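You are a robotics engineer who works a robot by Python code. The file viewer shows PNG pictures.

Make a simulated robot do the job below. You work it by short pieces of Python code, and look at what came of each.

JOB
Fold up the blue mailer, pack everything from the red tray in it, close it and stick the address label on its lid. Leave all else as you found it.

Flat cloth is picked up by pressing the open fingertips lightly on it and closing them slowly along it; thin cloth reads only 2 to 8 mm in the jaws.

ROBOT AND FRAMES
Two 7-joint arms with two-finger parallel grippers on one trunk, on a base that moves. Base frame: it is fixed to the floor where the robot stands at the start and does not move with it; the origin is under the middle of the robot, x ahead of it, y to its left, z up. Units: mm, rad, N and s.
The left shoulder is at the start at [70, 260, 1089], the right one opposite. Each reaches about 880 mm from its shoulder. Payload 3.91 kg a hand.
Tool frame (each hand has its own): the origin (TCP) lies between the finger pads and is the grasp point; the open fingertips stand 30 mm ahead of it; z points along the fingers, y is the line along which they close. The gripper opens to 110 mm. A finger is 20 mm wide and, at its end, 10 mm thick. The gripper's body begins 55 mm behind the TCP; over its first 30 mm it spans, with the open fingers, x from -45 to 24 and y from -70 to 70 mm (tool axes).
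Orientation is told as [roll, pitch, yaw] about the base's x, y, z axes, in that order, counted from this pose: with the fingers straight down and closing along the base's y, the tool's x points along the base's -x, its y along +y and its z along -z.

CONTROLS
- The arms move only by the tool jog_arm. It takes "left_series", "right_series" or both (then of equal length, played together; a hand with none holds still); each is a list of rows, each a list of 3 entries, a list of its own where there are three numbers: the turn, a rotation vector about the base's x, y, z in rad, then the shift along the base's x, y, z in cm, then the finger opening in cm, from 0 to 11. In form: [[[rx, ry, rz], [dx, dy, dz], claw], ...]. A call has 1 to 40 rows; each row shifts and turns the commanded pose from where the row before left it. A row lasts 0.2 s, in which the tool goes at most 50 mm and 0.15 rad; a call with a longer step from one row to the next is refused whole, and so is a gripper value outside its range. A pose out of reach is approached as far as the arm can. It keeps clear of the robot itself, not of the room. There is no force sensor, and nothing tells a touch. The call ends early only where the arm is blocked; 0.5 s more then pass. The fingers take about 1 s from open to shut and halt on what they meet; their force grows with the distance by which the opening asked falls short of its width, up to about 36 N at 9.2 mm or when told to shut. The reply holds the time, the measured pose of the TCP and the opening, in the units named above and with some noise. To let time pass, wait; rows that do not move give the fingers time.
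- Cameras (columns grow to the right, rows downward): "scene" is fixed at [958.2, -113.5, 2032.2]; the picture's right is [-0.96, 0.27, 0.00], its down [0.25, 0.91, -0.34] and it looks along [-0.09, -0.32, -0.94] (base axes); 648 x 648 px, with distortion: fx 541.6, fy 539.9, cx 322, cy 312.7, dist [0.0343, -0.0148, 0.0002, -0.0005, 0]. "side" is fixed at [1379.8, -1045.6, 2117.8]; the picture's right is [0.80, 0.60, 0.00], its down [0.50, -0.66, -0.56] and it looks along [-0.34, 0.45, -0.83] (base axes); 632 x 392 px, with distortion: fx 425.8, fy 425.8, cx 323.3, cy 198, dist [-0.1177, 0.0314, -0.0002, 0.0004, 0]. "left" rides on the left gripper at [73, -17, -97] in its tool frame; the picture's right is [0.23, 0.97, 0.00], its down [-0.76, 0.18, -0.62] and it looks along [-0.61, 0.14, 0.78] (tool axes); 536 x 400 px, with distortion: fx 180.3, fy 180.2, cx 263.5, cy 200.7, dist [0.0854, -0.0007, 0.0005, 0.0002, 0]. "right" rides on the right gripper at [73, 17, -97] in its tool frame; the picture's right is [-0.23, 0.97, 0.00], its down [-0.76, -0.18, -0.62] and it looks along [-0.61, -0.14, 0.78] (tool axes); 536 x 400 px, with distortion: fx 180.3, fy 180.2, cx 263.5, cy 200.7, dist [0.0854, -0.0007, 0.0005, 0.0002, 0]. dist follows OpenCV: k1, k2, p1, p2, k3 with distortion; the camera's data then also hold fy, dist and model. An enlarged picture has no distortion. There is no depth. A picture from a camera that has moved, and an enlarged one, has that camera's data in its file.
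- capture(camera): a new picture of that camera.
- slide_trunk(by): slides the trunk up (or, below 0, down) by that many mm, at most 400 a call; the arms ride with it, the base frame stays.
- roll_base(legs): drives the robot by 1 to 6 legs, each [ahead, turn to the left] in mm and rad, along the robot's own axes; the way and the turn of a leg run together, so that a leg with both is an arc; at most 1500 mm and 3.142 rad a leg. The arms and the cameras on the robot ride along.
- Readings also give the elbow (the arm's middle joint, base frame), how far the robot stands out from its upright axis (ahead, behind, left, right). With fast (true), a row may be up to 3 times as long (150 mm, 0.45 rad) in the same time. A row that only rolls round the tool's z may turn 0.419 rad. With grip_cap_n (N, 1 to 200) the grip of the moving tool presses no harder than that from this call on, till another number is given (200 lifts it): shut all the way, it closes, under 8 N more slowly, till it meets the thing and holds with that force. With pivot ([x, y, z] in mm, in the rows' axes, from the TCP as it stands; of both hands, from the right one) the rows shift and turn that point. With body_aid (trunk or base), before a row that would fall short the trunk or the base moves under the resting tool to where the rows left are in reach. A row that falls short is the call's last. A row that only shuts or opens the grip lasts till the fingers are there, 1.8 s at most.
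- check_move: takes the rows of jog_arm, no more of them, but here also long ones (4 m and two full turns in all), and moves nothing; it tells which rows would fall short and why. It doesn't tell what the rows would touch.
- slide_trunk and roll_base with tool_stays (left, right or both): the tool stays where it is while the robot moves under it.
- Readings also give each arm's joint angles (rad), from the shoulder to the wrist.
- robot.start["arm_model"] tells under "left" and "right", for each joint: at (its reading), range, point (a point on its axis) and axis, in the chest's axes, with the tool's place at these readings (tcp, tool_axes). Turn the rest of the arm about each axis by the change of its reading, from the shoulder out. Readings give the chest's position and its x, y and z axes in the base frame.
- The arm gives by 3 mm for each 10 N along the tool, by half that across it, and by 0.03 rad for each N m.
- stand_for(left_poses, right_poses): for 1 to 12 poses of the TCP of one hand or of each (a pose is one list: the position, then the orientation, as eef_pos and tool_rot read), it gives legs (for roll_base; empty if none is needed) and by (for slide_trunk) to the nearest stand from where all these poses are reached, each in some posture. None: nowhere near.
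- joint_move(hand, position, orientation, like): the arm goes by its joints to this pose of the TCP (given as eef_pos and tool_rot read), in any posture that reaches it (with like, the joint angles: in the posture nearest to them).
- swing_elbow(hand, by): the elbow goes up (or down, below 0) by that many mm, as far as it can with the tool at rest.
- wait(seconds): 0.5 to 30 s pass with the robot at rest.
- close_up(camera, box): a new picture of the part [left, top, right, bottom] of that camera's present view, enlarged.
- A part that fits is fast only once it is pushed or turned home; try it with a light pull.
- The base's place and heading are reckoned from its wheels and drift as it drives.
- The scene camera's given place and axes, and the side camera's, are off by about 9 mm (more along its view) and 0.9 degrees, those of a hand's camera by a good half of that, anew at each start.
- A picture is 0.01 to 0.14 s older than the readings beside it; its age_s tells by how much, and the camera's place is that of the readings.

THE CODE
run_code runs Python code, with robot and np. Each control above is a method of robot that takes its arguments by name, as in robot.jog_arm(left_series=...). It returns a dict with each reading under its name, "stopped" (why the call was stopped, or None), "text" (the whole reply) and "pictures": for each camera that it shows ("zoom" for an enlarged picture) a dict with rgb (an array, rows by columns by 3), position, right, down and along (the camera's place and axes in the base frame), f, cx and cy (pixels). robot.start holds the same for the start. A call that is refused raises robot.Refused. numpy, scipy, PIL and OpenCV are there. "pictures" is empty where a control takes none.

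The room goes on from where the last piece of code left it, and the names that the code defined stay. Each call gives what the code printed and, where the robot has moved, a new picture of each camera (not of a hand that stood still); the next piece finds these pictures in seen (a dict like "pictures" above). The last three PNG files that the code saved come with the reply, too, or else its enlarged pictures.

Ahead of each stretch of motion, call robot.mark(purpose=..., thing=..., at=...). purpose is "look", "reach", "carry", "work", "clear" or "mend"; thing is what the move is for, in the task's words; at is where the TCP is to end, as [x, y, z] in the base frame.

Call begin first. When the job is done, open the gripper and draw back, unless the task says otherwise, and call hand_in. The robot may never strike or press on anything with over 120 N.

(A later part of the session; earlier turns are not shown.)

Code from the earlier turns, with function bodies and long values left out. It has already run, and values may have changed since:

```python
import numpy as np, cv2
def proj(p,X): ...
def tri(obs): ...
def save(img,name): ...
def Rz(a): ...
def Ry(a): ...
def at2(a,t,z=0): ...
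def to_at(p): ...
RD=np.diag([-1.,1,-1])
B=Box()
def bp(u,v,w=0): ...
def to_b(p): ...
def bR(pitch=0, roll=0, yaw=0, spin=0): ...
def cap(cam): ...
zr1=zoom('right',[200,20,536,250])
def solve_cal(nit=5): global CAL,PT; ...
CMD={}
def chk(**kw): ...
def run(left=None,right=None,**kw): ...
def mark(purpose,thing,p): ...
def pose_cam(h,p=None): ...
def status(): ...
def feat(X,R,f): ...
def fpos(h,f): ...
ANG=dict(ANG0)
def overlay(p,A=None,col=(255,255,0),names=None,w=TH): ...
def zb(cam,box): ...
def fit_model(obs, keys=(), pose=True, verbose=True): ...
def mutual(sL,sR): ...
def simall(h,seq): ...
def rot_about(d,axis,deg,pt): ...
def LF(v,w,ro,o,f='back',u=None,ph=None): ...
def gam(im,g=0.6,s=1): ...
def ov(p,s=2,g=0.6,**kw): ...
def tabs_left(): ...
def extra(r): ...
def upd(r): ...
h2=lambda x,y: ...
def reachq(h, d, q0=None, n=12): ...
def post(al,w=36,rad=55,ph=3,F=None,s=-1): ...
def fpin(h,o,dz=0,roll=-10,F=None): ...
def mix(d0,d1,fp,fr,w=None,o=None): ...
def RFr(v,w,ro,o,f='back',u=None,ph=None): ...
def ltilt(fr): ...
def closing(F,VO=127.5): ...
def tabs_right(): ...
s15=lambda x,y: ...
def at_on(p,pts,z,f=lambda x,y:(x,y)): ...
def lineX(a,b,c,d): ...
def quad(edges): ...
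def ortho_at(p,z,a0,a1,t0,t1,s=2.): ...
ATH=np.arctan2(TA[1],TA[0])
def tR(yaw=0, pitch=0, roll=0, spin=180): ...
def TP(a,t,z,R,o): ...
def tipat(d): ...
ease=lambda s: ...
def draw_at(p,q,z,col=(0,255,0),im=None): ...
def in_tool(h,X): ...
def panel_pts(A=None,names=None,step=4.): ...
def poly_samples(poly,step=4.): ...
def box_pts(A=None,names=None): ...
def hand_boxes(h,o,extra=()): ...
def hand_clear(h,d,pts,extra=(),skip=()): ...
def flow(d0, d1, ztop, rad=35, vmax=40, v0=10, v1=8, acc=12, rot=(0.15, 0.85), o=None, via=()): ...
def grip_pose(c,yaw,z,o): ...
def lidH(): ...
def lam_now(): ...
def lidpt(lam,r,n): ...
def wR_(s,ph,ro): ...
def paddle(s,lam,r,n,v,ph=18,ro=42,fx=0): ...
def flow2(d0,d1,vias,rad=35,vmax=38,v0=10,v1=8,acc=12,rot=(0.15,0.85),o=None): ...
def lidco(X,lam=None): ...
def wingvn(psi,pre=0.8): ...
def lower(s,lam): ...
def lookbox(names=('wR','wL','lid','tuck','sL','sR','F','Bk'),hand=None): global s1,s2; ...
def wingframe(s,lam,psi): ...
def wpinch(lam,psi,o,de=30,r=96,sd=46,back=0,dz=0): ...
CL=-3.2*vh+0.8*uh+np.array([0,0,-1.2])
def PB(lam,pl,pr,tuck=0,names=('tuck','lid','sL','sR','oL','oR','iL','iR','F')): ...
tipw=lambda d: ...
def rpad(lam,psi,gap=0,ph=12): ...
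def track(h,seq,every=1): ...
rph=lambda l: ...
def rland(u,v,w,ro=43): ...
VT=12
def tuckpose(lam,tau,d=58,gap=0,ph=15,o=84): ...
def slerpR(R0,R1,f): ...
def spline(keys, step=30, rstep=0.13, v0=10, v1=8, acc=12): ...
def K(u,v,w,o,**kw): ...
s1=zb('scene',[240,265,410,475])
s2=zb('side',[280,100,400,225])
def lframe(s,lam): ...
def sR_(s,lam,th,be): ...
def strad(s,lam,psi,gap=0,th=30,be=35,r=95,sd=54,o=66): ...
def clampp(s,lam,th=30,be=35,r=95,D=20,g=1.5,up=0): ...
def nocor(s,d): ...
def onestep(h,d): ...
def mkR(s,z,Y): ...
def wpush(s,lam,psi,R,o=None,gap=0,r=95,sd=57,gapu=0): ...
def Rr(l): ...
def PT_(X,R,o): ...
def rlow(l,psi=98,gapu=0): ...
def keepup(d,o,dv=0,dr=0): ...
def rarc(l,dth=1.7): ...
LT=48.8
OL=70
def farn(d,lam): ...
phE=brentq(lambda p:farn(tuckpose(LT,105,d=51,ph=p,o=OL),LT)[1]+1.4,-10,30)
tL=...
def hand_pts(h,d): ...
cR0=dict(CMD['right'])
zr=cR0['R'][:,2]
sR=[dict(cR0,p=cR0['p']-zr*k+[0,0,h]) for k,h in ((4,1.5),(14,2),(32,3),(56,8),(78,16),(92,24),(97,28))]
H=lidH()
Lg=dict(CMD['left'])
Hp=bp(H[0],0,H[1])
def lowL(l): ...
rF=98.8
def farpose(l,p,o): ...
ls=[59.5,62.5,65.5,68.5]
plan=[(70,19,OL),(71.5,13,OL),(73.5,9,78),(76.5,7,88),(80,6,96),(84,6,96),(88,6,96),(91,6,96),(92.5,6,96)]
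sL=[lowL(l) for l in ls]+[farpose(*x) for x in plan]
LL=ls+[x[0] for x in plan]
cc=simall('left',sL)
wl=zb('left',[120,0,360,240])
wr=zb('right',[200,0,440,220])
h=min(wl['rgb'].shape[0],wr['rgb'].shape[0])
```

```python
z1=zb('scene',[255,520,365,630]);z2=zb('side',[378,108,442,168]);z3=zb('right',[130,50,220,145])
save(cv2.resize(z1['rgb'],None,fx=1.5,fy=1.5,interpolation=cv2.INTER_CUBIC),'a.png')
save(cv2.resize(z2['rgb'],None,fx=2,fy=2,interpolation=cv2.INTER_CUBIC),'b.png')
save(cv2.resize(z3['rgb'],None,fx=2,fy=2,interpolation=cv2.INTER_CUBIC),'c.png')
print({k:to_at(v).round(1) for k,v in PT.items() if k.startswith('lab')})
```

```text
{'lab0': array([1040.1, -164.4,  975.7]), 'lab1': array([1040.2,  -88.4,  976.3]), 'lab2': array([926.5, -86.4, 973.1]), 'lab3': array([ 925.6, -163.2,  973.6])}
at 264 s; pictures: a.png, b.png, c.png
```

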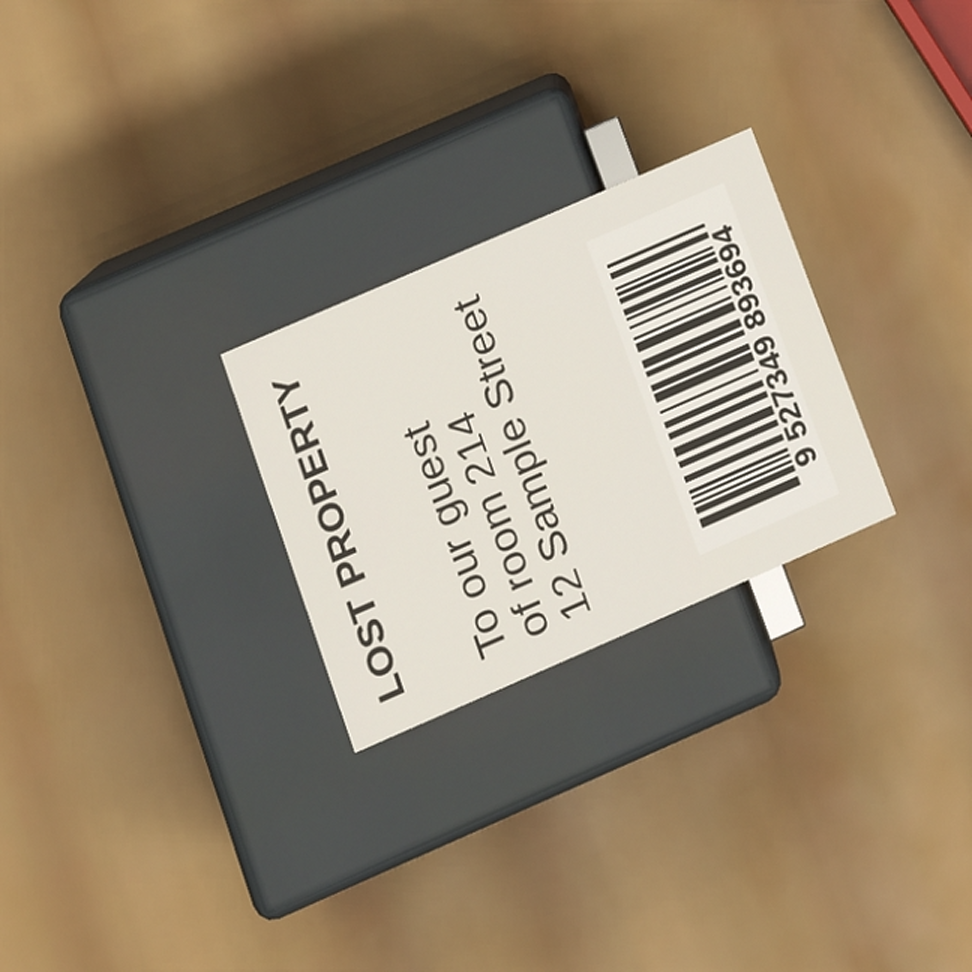

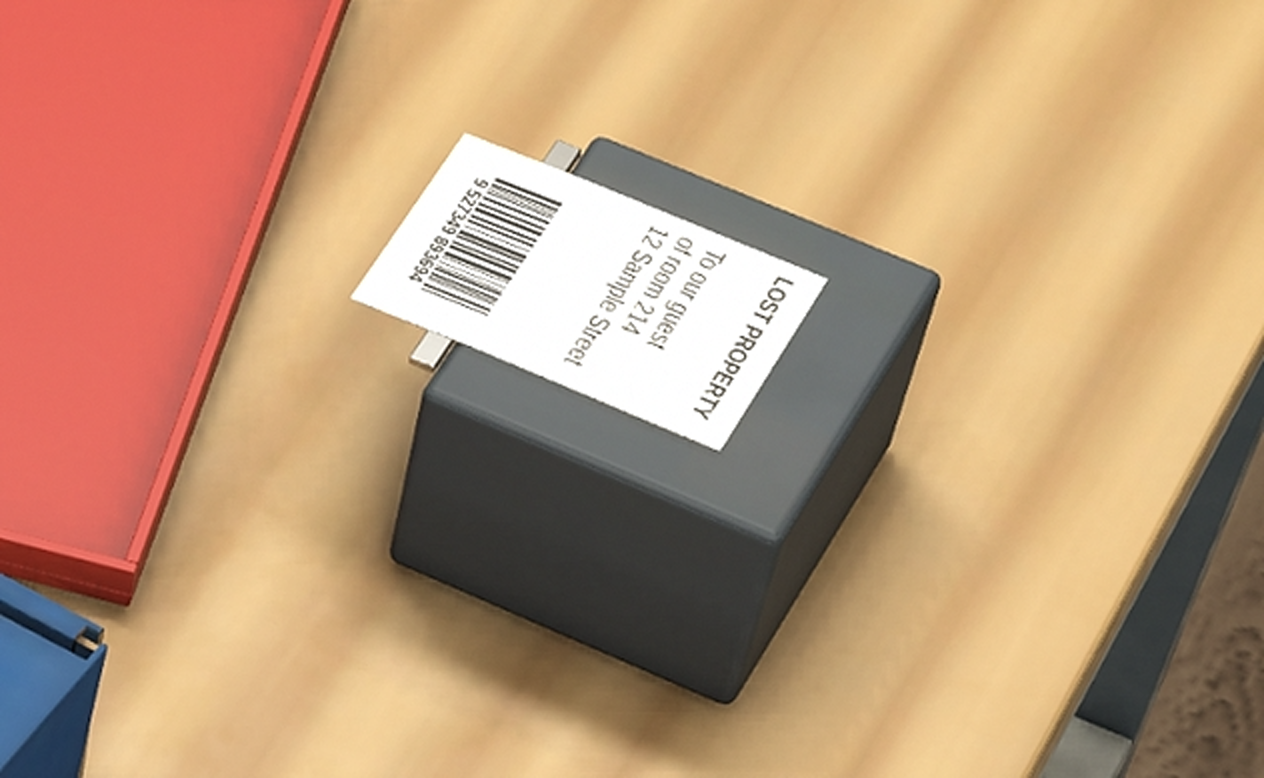

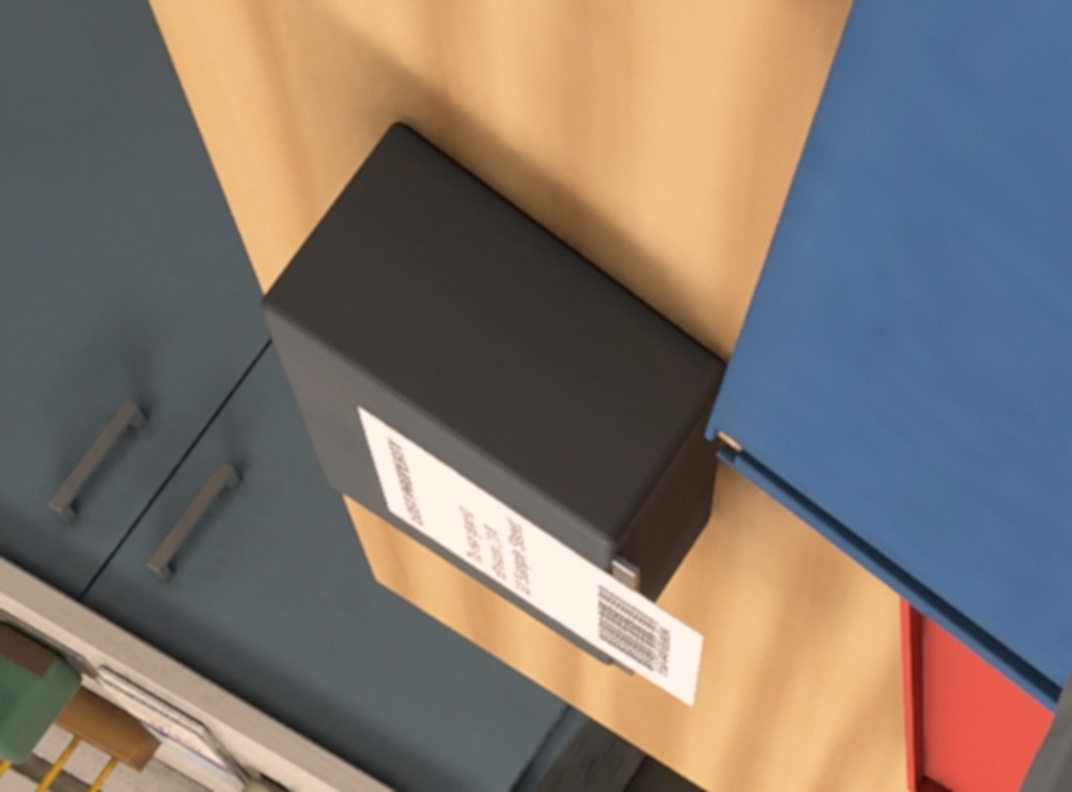

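```python
P_={'nearR':[(z1,s15(752,128)),(z2,h2(351,297)),(z3,h2(703,636))],'nearL':[(z1,s15(896,514)),(z2,h2(466,133)),(z3,h2(693,705))],
'farR':[(z1,s15(221,354)),(z2,h2(720,450)),(z3,h2(358,405))],'farL':[(z1,s15(355,752)),(z2,h2(827,277)),(z3,h2(392,512))],
'barR':[(z1,s15(617,118)),(z2,h2(409,355)),(z3,h2(640,570))],'barL':[(z1,s15(803,625)),(z2,h2(558,141))],'dispBotFarR':[(z2,h2(730,703)),(z3,h2(399,122))]}
LB={}
for k,o in P_.items():
    X,e=tri(o);LB[k]=X;print(k,to_at(X).round(1),e,'two fixed',to_at(tri(o[:2])[0]).round(1))
print(np.linalg.norm(LB['nearR']-LB['nearL']),np.linalg.norm(LB['nearR']-LB['farR']))
print(np.degrees(ATH),np.degrees(B.th))
# the card's picture of the finished box
for c,b in (('scene',[335,100,450,300]),): 
    save(cv2.resize(zb(c,b)['rgb'],None,fx=1.5,fy=1.5,interpolation=cv2.INTER_CUBIC),'a.png')
import glob,os;print(sorted(glob.glob('*.png')))
```

```text
Traceback (most recent call last):
  File "code180", line 6, in <module>
    X,e=tri(o);LB[k]=X;print(k,to_at(X).round(1),e,'two fixed',to_at(tri(o[:2])[0]).round(1))
        ~~~^^^
  File "code3", line 27, in tri
    d=ray(p,[uv])[0];o=np.array(p['position'],float)
      ~~~^^^^^^^^
  File "code3", line 10, in ray
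    n=cv2.undistortPointsIter(np.array(uv,float).reshape(-1,1,2),K(p),D(p),None,None,(3,50,1e-9)).reshape(-1,2)
                                                                 ~^^^
TypeError: K() missing 3 required positional arguments: 'v', 'w', and 'o'
at 264 s; pictures: none, as the robot has not moved
```

```python
def K(p): return np.array([[p['f'],0,p['cx']],[0,p.get('fy',p['f']),p['cy']],[0,0,1.]])
LB={}
for k,o in P_.items():
    X,e=tri(o);LB[k]=X;print(k,to_at(X).round(1),e,'two fixed',to_at(tri(o[:2])[0]).round(1))
print(np.linalg.norm(LB['nearR']-LB['nearL']),np.linalg.norm(LB['nearR']-LB['farR']))
print(np.degrees(ATH),np.degrees(B.th))
for c,b in (('scene',[335,100,450,300]),): 
    save(cv2.resize(zb(c,b)['rgb'],None,fx=1.5,fy=1.5,interpolation=cv2.INTER_CUBIC),'a.png')
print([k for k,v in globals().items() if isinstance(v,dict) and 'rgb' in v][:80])
```

```text
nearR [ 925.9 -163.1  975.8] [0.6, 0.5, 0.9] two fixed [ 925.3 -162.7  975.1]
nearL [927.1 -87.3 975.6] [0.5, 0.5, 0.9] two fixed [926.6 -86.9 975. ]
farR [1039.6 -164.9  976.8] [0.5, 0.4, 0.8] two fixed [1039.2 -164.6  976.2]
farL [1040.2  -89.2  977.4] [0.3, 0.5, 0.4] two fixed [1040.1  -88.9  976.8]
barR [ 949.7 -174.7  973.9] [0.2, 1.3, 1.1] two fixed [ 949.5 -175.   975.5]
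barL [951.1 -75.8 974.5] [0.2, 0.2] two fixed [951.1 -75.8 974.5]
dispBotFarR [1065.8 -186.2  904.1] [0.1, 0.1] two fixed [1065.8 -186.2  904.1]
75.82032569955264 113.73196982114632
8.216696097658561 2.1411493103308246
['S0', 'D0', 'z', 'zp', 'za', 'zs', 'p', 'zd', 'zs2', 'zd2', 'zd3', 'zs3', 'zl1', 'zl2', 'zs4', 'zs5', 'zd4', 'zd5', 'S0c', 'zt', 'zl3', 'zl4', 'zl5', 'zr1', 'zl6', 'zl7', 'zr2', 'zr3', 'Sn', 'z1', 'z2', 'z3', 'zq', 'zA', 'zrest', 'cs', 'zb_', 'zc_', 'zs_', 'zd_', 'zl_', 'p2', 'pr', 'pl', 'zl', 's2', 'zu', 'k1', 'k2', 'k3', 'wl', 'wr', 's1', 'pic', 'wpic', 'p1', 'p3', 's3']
at 264 s; pictures: a.png
```

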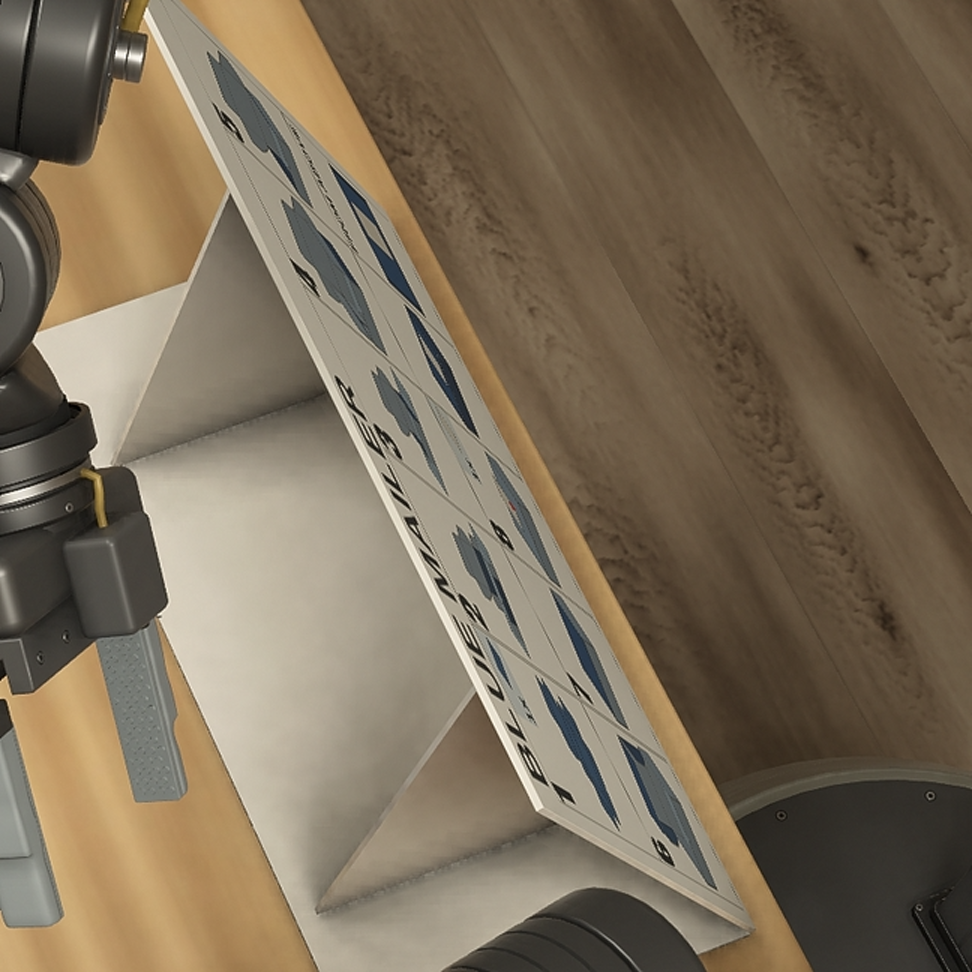

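```python
ims=[]
for k in ['k1','k2','k3','zu','zq','zA','cs','zc_','zl1','zl2','zr1','zr2','zr3','zl3','zl4','zl5']:
    im=cv2.resize(globals()[k]['rgb'],(320,250),interpolation=cv2.INTER_AREA).copy();cv2.putText(im,k,(5,20),0,0.7,(255,0,0),2);ims.append(im)
save(np.vstack([np.hstack(ims[i:i+4]) for i in range(0,16,4)]),'a.png')
```

```text
at 264 s; pictures: a.png
```

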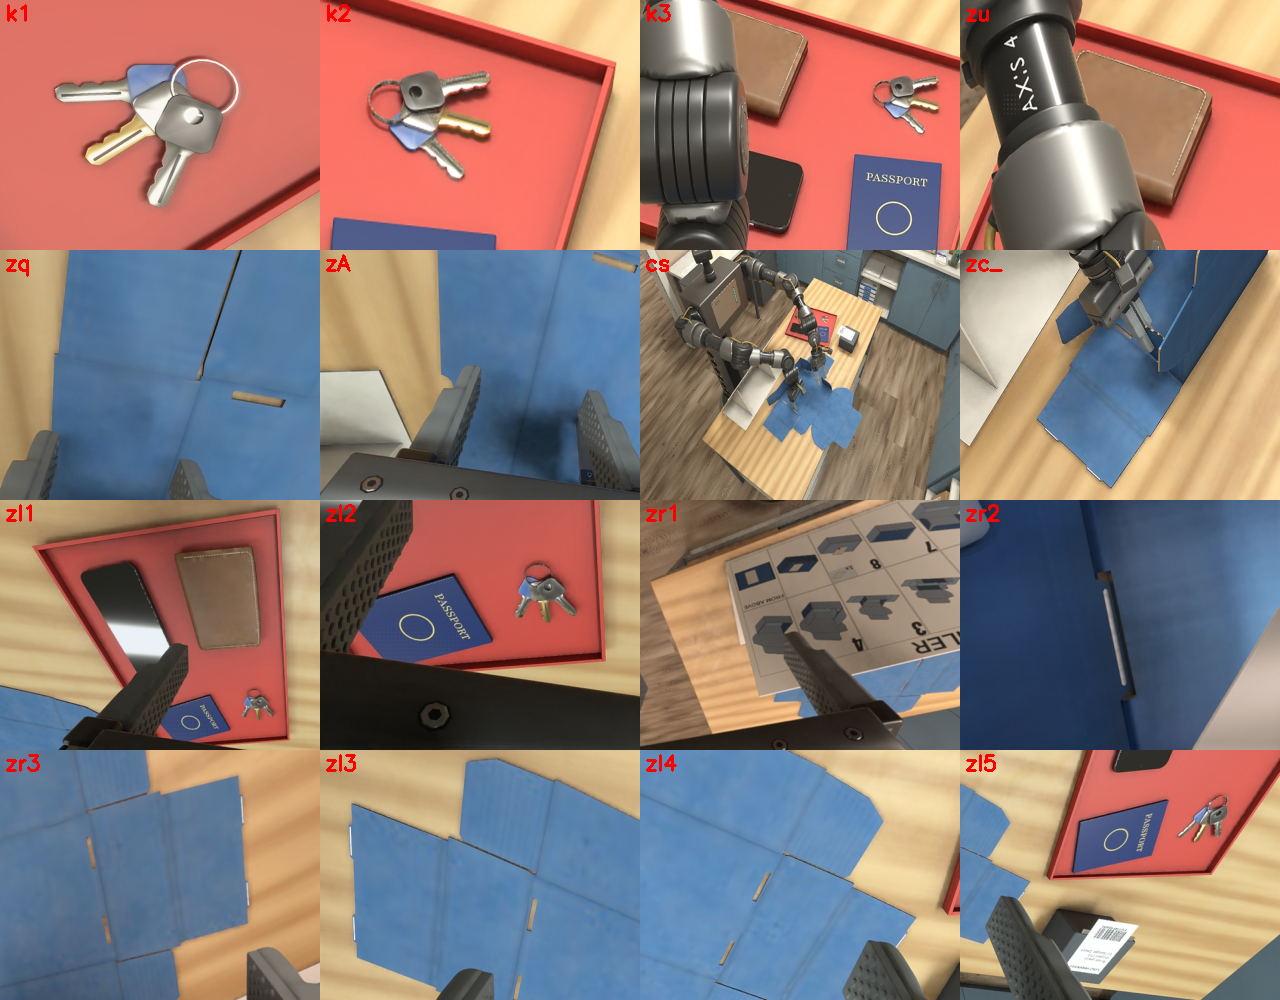

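```python
im=zr1['rgb'];print(im.shape)
c=im[30:260,120:450][::-1,::-1]
save(cv2.resize(gam(np.ascontiguousarray(c),.8),None,fx=4,fy=4,interpolation=cv2.INTER_CUBIC),'a.png')
```

```text
(396, 536, 3)
at 264 s; pictures: a.png
```

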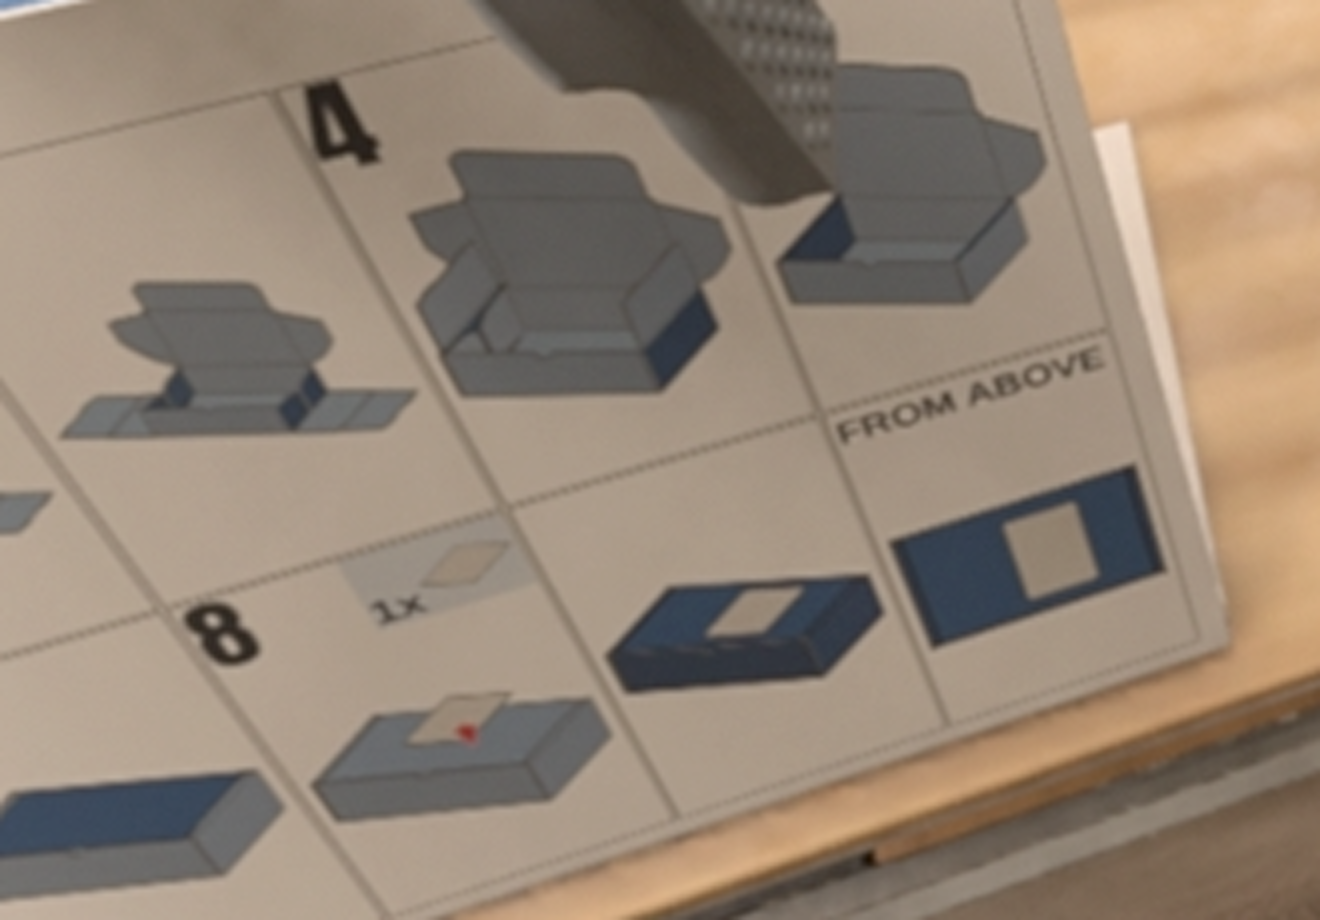

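```python
Hm=cv2.getPerspectiveTransform(np.float32([(891,542),(1136,466),(1164,572),(934,648)]),np.float32([(84,125.5),(84,-125.5),(-84,-125.5),(-84,125.5)]))
print('card label (u,v)',cv2.perspectiveTransform(np.float32([[(1002,523),(1078,500),(1100,581),(1027,603)]]),Hm).round(0))
print('far pad edge',to_b(fpos('left',(0,48,30))).round(1))
obs=[(s1,'oL',82.6,126,0,s15(411,866)),(s1,'oR',82.6,-208.5,0,s15(231,209)),(s1,'oR',-82.6,-208.5,0,s15(633,100)),(s1,'oL',-82.6,208.5,0,s15(838,716)),(s2,'oR',82.6,-126,0,h2(537,741)),(s2,'oR',-82.6,-126,0,h2(274,579))]
fit_model(obs,[]);vh=Rz(B.th)@[0,1,0];uh=Rz(B.th)@[1,0,0]
# label frame: x along its length (near -> far), origin at the middle of its near edge
ex=(LB['farR']+LB['farL']-LB['nearR']-LB['nearL']);LTH=np.arctan2(ex[1],ex[0]);LO=(LB['nearR']+LB['nearL'])/2;LO[2]=975.5
print(np.degrees(LTH-ATH),to_at(LO))
def Rrel(yw): return Rz(np.radians(yw))@Ry(-np.pi/2)@Rz(np.radians(-90))@RD
def labpose(O,th,tilt,yw,gx=16,gy=8,o=24,back=0):
    Rl=Rz(th)@Ry(np.radians(tilt));R=Rl@Rrel(yw)
    return dict(p=O+Rz(th)@[gx,gy,0]-R[:,2]*(30+back),R=R,o=float(o))
print((Rz(ATH).T@labpose(LO,LTH,7.5,-20)['R']).round(2))
for yw in (0,-10,-20,-30):
    G=labpose(LO,LTH,7.5,yw);Pl=labpose(bp(-50,-20,86+14),B.th,9,yw)
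    up=PT_(tipw(CMD['left'])+[0,0,70],CMD['left']['R'],60)
    s=spline([CMD['left'],up,PT_(at2(850,-230,1070),slerpR(up['R'],G['R'],0.55),40),G])
    s2_=spline([G,PT_(tipw(G)+[0,0,60],G['R'],0),PT_(tipw(Pl)+[0,0,50],Pl['R'],0),Pl])
    c1=simall('left',s);c2=simall('left',s+s2_)
    print(yw,'pick',c1[1],c1[2],'place',c2[1],c2[2],'card',min(c2[0]))
    chk(left=s+s2_)
```

```text
card label (u,v) [[[ 63.  19.]
  [ 62. -60.]
  [-66. -57.]
  [-63.  22.]]]
far pad edge [-11.1  10.2  84.1]
box [ 826.3 -433.8  900.2] 2.31 {} res [0.3 0.9 0.5 0.7 1.5 1.2]
-0.9488034755586521 [ 926.502 -125.204  975.5  ]
[[ 0.35  0.13  0.93]
 [ 0.93 -0.   -0.36]
 [-0.04  0.99 -0.12]]
0 pick 0 [ 1.33  0.87 -2.21  1.37  0.69 -0.52  0.07] place 0 [ 0.65  0.38 -1.45  2.01  1.35 -0.86 -1.55] card 54
left 34 rows; sim (np.float64(0.0), 54, array([ 0.65,  0.38, -1.45,  2.01,  1.35, -0.86, -1.55])) | every row is in reach
-10 pick 0 [ 1.27  0.91 -2.11  1.28  0.65 -0.22  0.08] place 0 [ 1.07  0.52 -2.03  2.03  1.32 -0.91 -1.  ] card 76
left 34 rows; sim (np.float64(0.0), 76, array([ 1.07,  0.52, -2.03,  2.03,  1.32, -0.91, -1.  ])) | every row is in reach
-20 pick 0 [ 1.22  0.91 -2.02  1.14  0.64  0.08  0.12] place 0 [ 1.13  0.66 -2.02  2.03  0.94 -0.73 -0.66] card 78
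left 34 rows; sim (np.float64(0.0), 78, array([ 1.13,  0.66, -2.02,  2.03,  0.94, -0.73, -0.66])) | every row is in reach
-30 pick 0 [ 1.14  0.87 -1.9   0.92  0.64  0.42  0.17] place 0 [ 1.19  0.75 -2.02  1.99  0.71 -0.5  -0.45] card 78
left 34 rows; sim (np.float64(0.0), 78, array([ 1.19,  0.75, -2.02,  1.99,  0.71, -0.5 , -0.45])) | every row is in reach
at 264 s; pictures: scene, side
```

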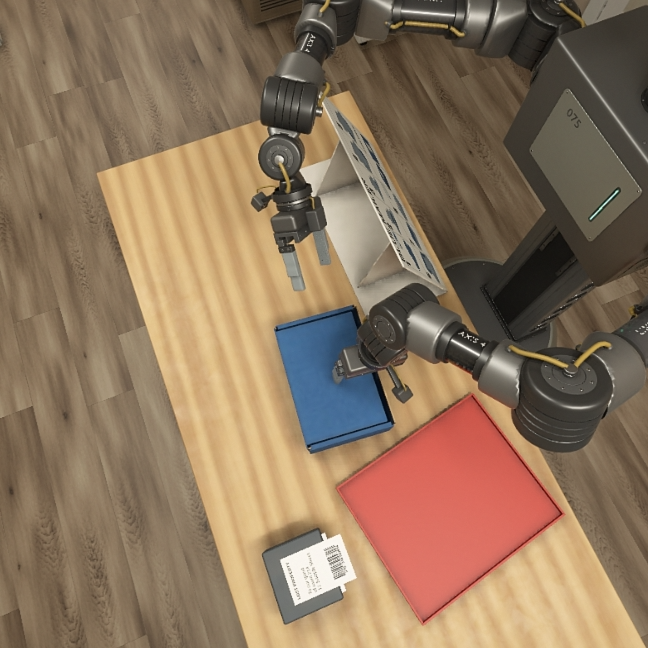

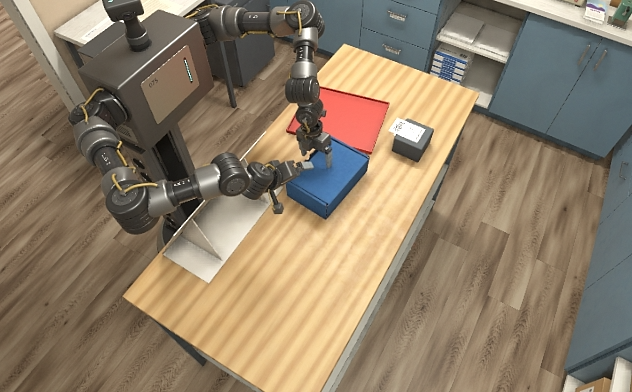

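```python
c=dict(CMD['left'])
sL=[dict(c,p=c['p']+[0,0,h]) for h in (5,14,20)]
mark('clear','blue mailer lid',sL[-1]['p'])
r=run(left=sL);status()
ANG.update(lid=90+90-ANG['Bk']);lookbox(names=('lid','sL','sR','F'))
wl=zb('left',[200,0,440,200]);wr=zb('right',[200,0,440,200])
h=min(wl['rgb'].shape[0],wr['rgb'].shape[0])
save(np.hstack([gam(wl['rgb'],.7)[:h],gam(wr['rgb'],.7)[:h]]),'c.png')
```

```text
left tip(box) [-54.8  11.6  96.3] meas-cmd [0.1 2.5 1. ] [-0.001 -0.002  0.   ] open 95.4 q [ 1.88  0.25 -2.05  1.61 -1.13  0.19  1.23] card 88
right tip(box) [  -5.6 -156.   214.4] meas-cmd [-0.4 -1.1  0.4] [ 0.002  0.002 -0.003] open 102.4 q [ 1.68  0.53 -1.58  1.53 -0.83  0.41  0.38] card 62
t 265.5 chest [272.7, -522.6, 1267.9]
at 266 s; pictures: scene, left, side, a.png, b.png, c.png
```

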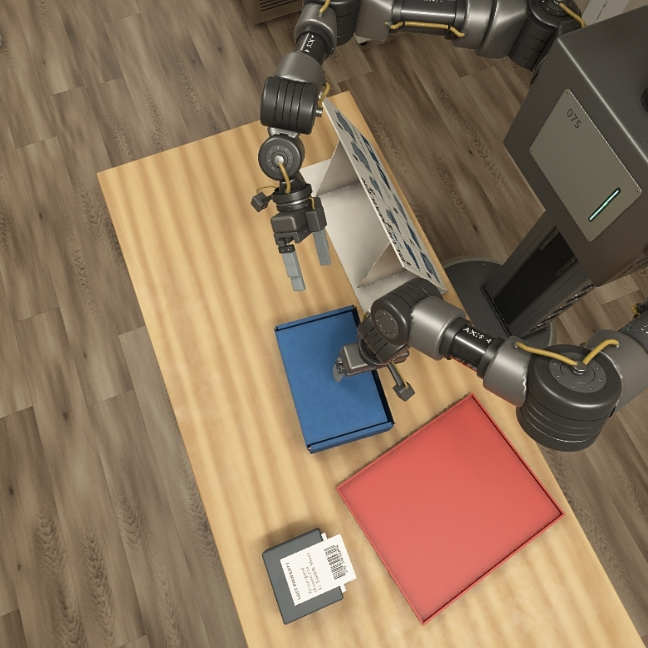

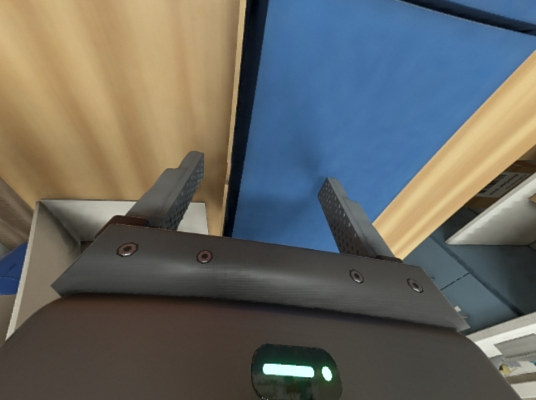

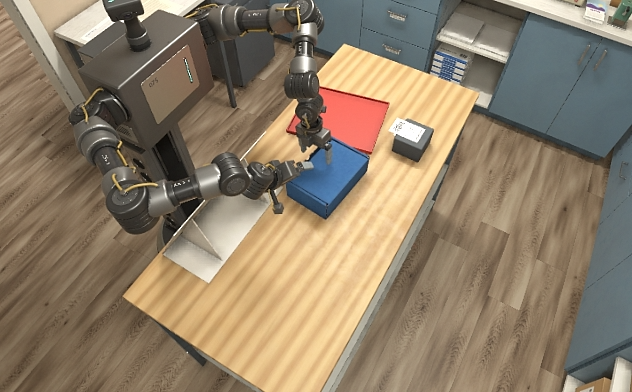

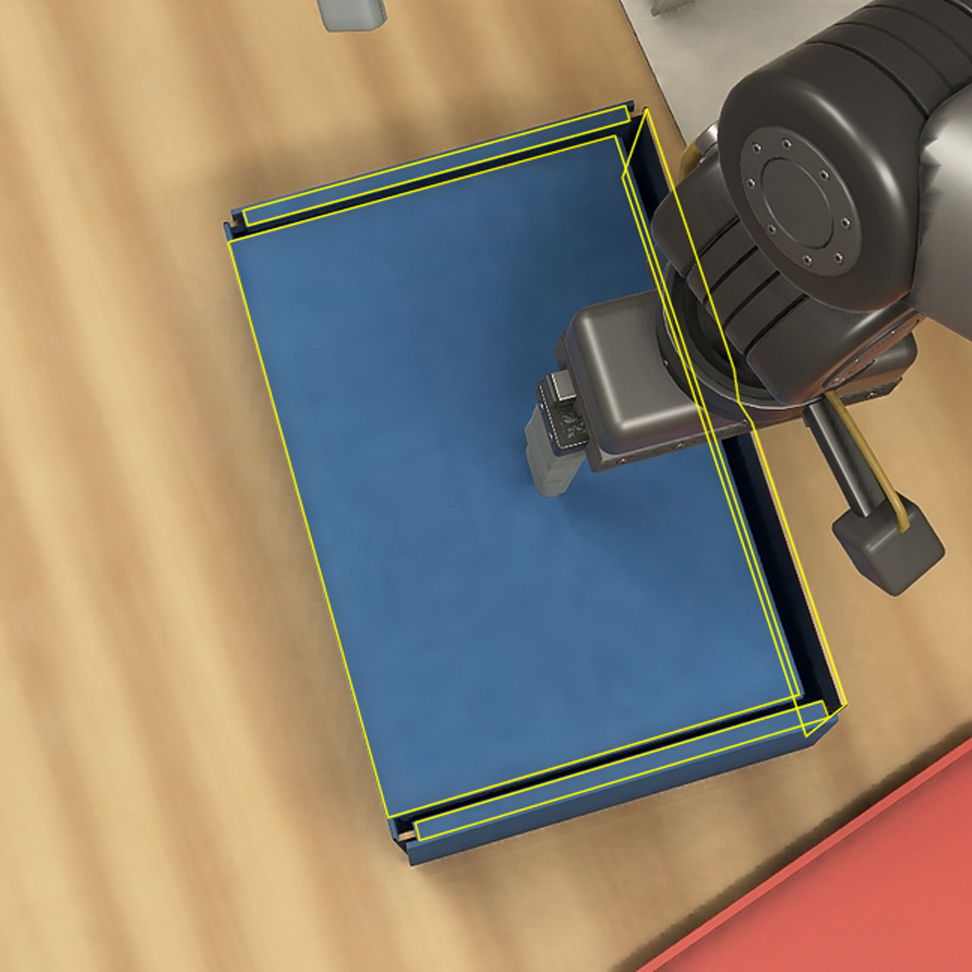

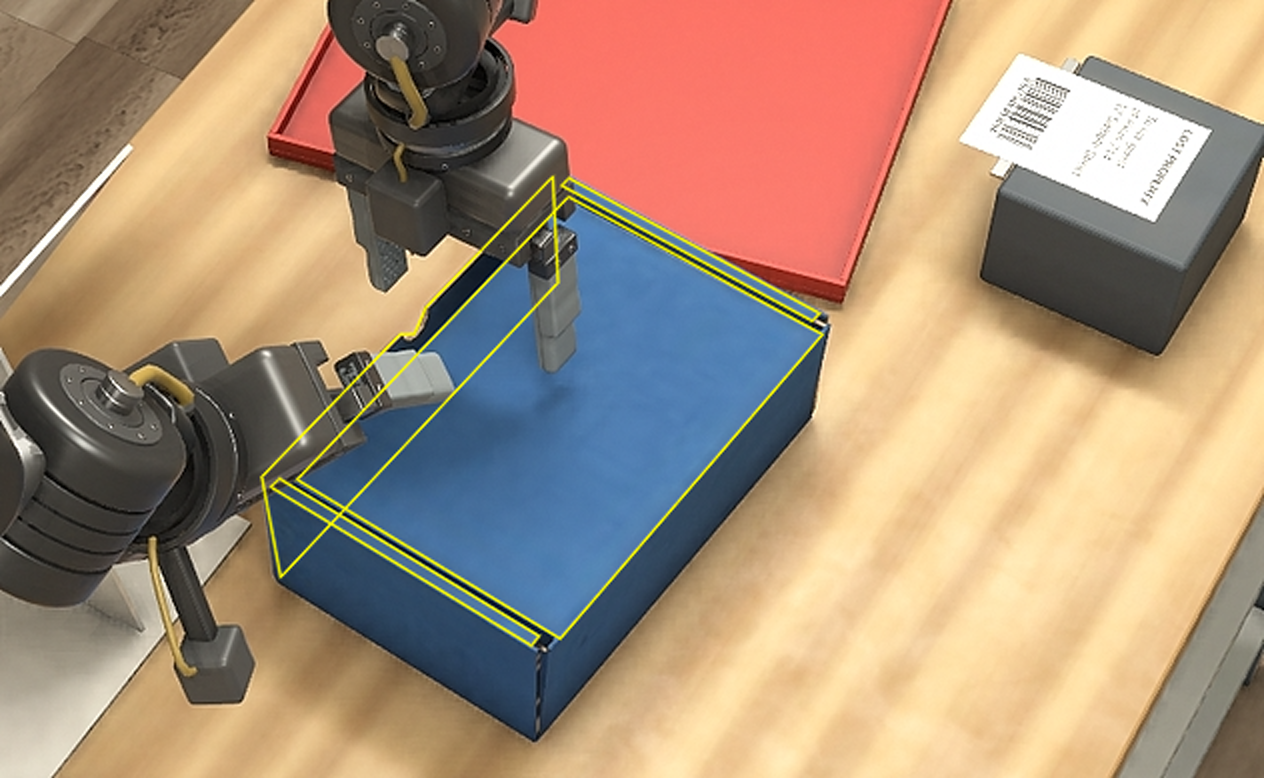

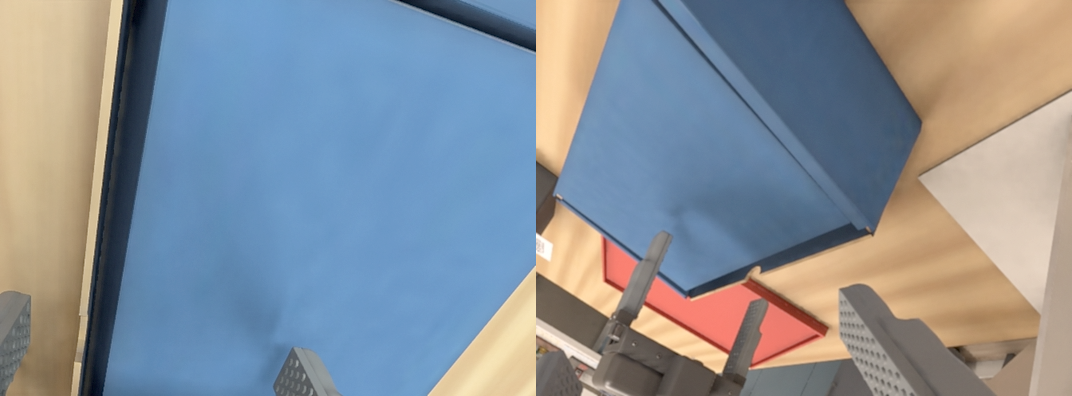

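```python
trc=[(567,-301),(901,-236),(847,37),(514,-28)]
tray=np.vstack([np.linspace(at2(*a,915.5),at2(*b,915.5),80) for a,b in zip(trc,trc[1:]+trc[:1])])
def blk(a0,a1,t0,t1,z0,z1,st=5):
    g=np.stack(np.meshgrid(np.arange(a0,a1+1,st),np.arange(t0,t1+1,st),np.linspace(z0,z1,max(2,int((z1-z0)/st)))),-1).reshape(-1,3)
    return np.array([at2(*x) for x in g[(g[:,0]<a0+st)|(g[:,2]>z1-1)|(g[:,1]<t0+st)|(g[:,1]>t1-st)]])
ENV={'tray':tray,'disp':blk(957,1067,-187,-66,900,975),'bar':blk(950,956,-175,-75,972,975,2)}
ENV.update(PB(91,89,89,82,names=('lid','F','oL','oR','sL','sR')))
def lowz(h,d): return round(hand_pts(h,d)[:,2].min())
YW=-20;TILT=7.5
G=labpose(LO,LTH,TILT,YW,gx=15,gy=0,o=22);Gp=labpose(LO,LTH,TILT,YW,gx=15,gy=0,o=22,back=34)
c=dict(CMD['left'])
keys=[c,PT_(tipw(c)+[0,0,45]+6*vh,slerpR(c['R'],G['R'],0.04),80),PT_(at2(815,-305,1062),slerpR(c['R'],G['R'],0.38),45),PT_(at2(868,-160,1035),slerpR(c['R'],G['R'],0.82),22),PT_(tipw(Gp)-G['R'][:,2]*10+[0,0,8],G['R'],22),Gp]
sL=spline(keys,step=40,rstep=0.135)
print(len(sL),[hand_clear('left',d,ENV) for d in sL+[G]],[lowz('left',d) for d in sL+[G]])
track('left',sL+[G],2);chk(left=sL+[G])
```

```text
14 [(25, 'f-', 'F'), (47, 'f-', 'F'), (55, 'f-', 'F'), (58, 'f-', 'F'), (58, 'f-', 'sL'), (58, 'f-', 'sL'), (66, 'f-', 'oL'), (88, 'f-', 'oL'), (114, 'f-', 'bar'), (98, 'f-', 'bar'), (80, 'f-', 'bar'), (60, 'f-', 'bar'), (45, 'body', 'tray'), (34, 'body', 'tray'), (7, 'body', 'tray')] [1005, 1030, 1040, 1043, 1043, 1042, 1039, 1033, 1026, 1009, 985, 955, 934, 926, 921]
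0 [ 1.91  0.25 -2.04  1.61 -1.14  0.2   1.24] elbow [ 617. -222. 1378.] wrist [ 747. -415. 1230.] 0.0
2 [ 1.99  0.39 -2.01  1.77 -1.11  0.08  1.24] elbow [ 595. -174. 1402.] wrist [ 724. -377. 1264.] 0.0
4 [ 1.99  0.64 -2.05  1.92 -0.96 -0.2   1.07] elbow [ 557.  -88. 1386.] wrist [ 700. -296. 1251.] 0.0
6 [ 1.91  0.9  -2.06  1.97 -0.67 -0.41  0.72] elbow [ 503.  -11. 1339.] wrist [ 681. -216. 1214.] 0.0
8 [ 1.72  1.12 -2.07  1.89 -0.18 -0.37  0.24] elbow [ 446.   37. 1281.] wrist [ 673. -132. 1156.] 0.0
10 [ 1.47  1.15 -2.08  1.67  0.34 -0.15  0.  ] elbow [ 433.   42. 1235.] wrist [ 677.  -68. 1083.] 0.0
12 [ 1.25  1.04 -2.06  1.35  0.65  0.03  0.04] elbow [ 458.   20. 1187.] wrist [ 698.  -31. 1015.] 0.0
14 [ 1.22  0.91 -2.03  1.17  0.64  0.06  0.1 ] elbow [ 491.   -9. 1169.] wrist [ 738.  -47. 1003.] 0.0
left 15 rows; sim (np.float64(0.0), 81, array([ 1.22,  0.91, -2.03,  1.17,  0.64,  0.06,  0.1 ])) | every row is in reach
at 266 s; pictures: scene, side
```

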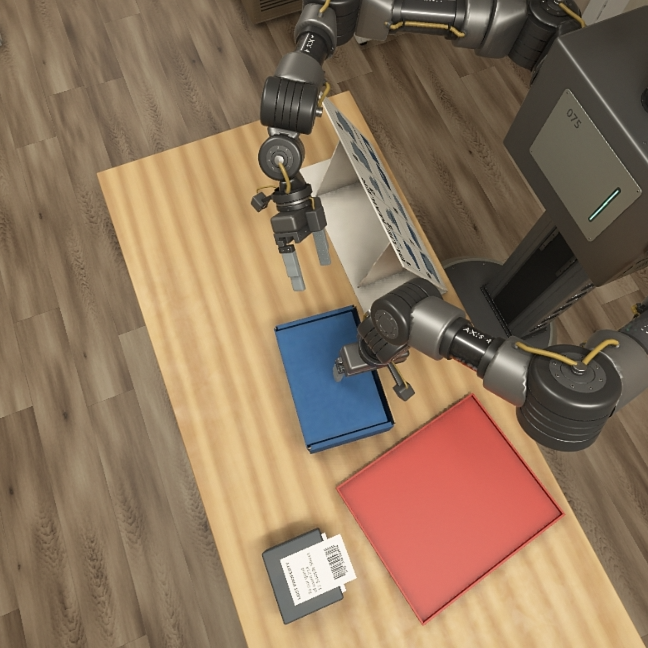

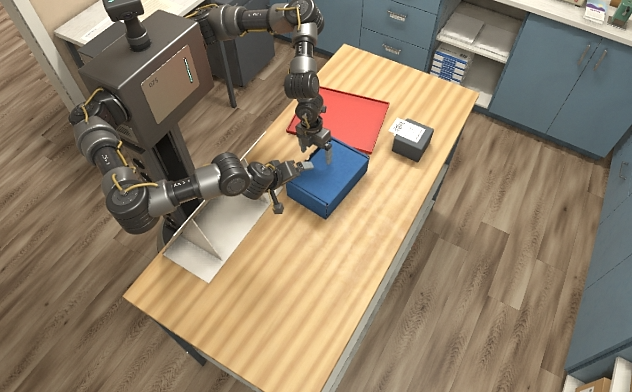

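```python
sL=spline(keys,step=35,rstep=0.12)
print(len(sL),min(mutual(sL,[])))
mark('reach','address label',G['p'])
r=run(left=sL);status()
p,R=pose_cam('left');print('tip',to_at(p+R[:,2]*30).round(1),'cmd',to_at(tipw(CMD['left'])).round(1))
z1=zb('scene',[270,480,400,610]);z2=zb('side',[350,85,442,168]);z3=zb('left',[150,60,390,240])
labq=np.array([LB[k] for k in('nearR','nearL','farL','farR')])
def drawq(p,Q,col=(0,255,0),im=None):
    im=p['rgb'].copy() if im is None else im
    X=np.vstack([np.linspace(a,b,10) for a,b in zip(Q,np.roll(Q,-1,0))]);cv2.polylines(im,[(proj(p,X)*16).astype(np.int32)],False,col,1,cv2.LINE_AA,4);return im
save(cv2.resize(z1['rgb'],None,fx=1.5,fy=1.5,interpolation=cv2.INTER_CUBIC),'a.png')
save(cv2.resize(z2['rgb'],None,fx=2,fy=2,interpolation=cv2.INTER_CUBIC),'b.png')
save(cv2.resize(drawq(z3,labq),None,fx=2,fy=2,interpolation=cv2.INTER_CUBIC),'c.png')
```

```text
15 105
left tip(box) [ 49.9 329.9  79.8] meas-cmd [-0.4  2.4  0.3] [-0.001 -0.002 -0.001] open 22.9 q [ 1.21  1.   -2.02  1.28  0.66  0.06  0.05] card 401
right tip(box) [  -5.6 -156.1  214.3] meas-cmd [-0.4 -1.2  0.3] [ 0.002  0.001 -0.003] open 102.4 q [ 1.67  0.53 -1.58  1.54 -0.82  0.41  0.38] card 63
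t 269.0 chest [273.8, -524.1, 1272.4]
tip [ 909.9 -110.9  980. ] cmd [ 910.  -113.3  979.7]
at 269 s; pictures: scene, left, side, a.png, b.png, c.png
```

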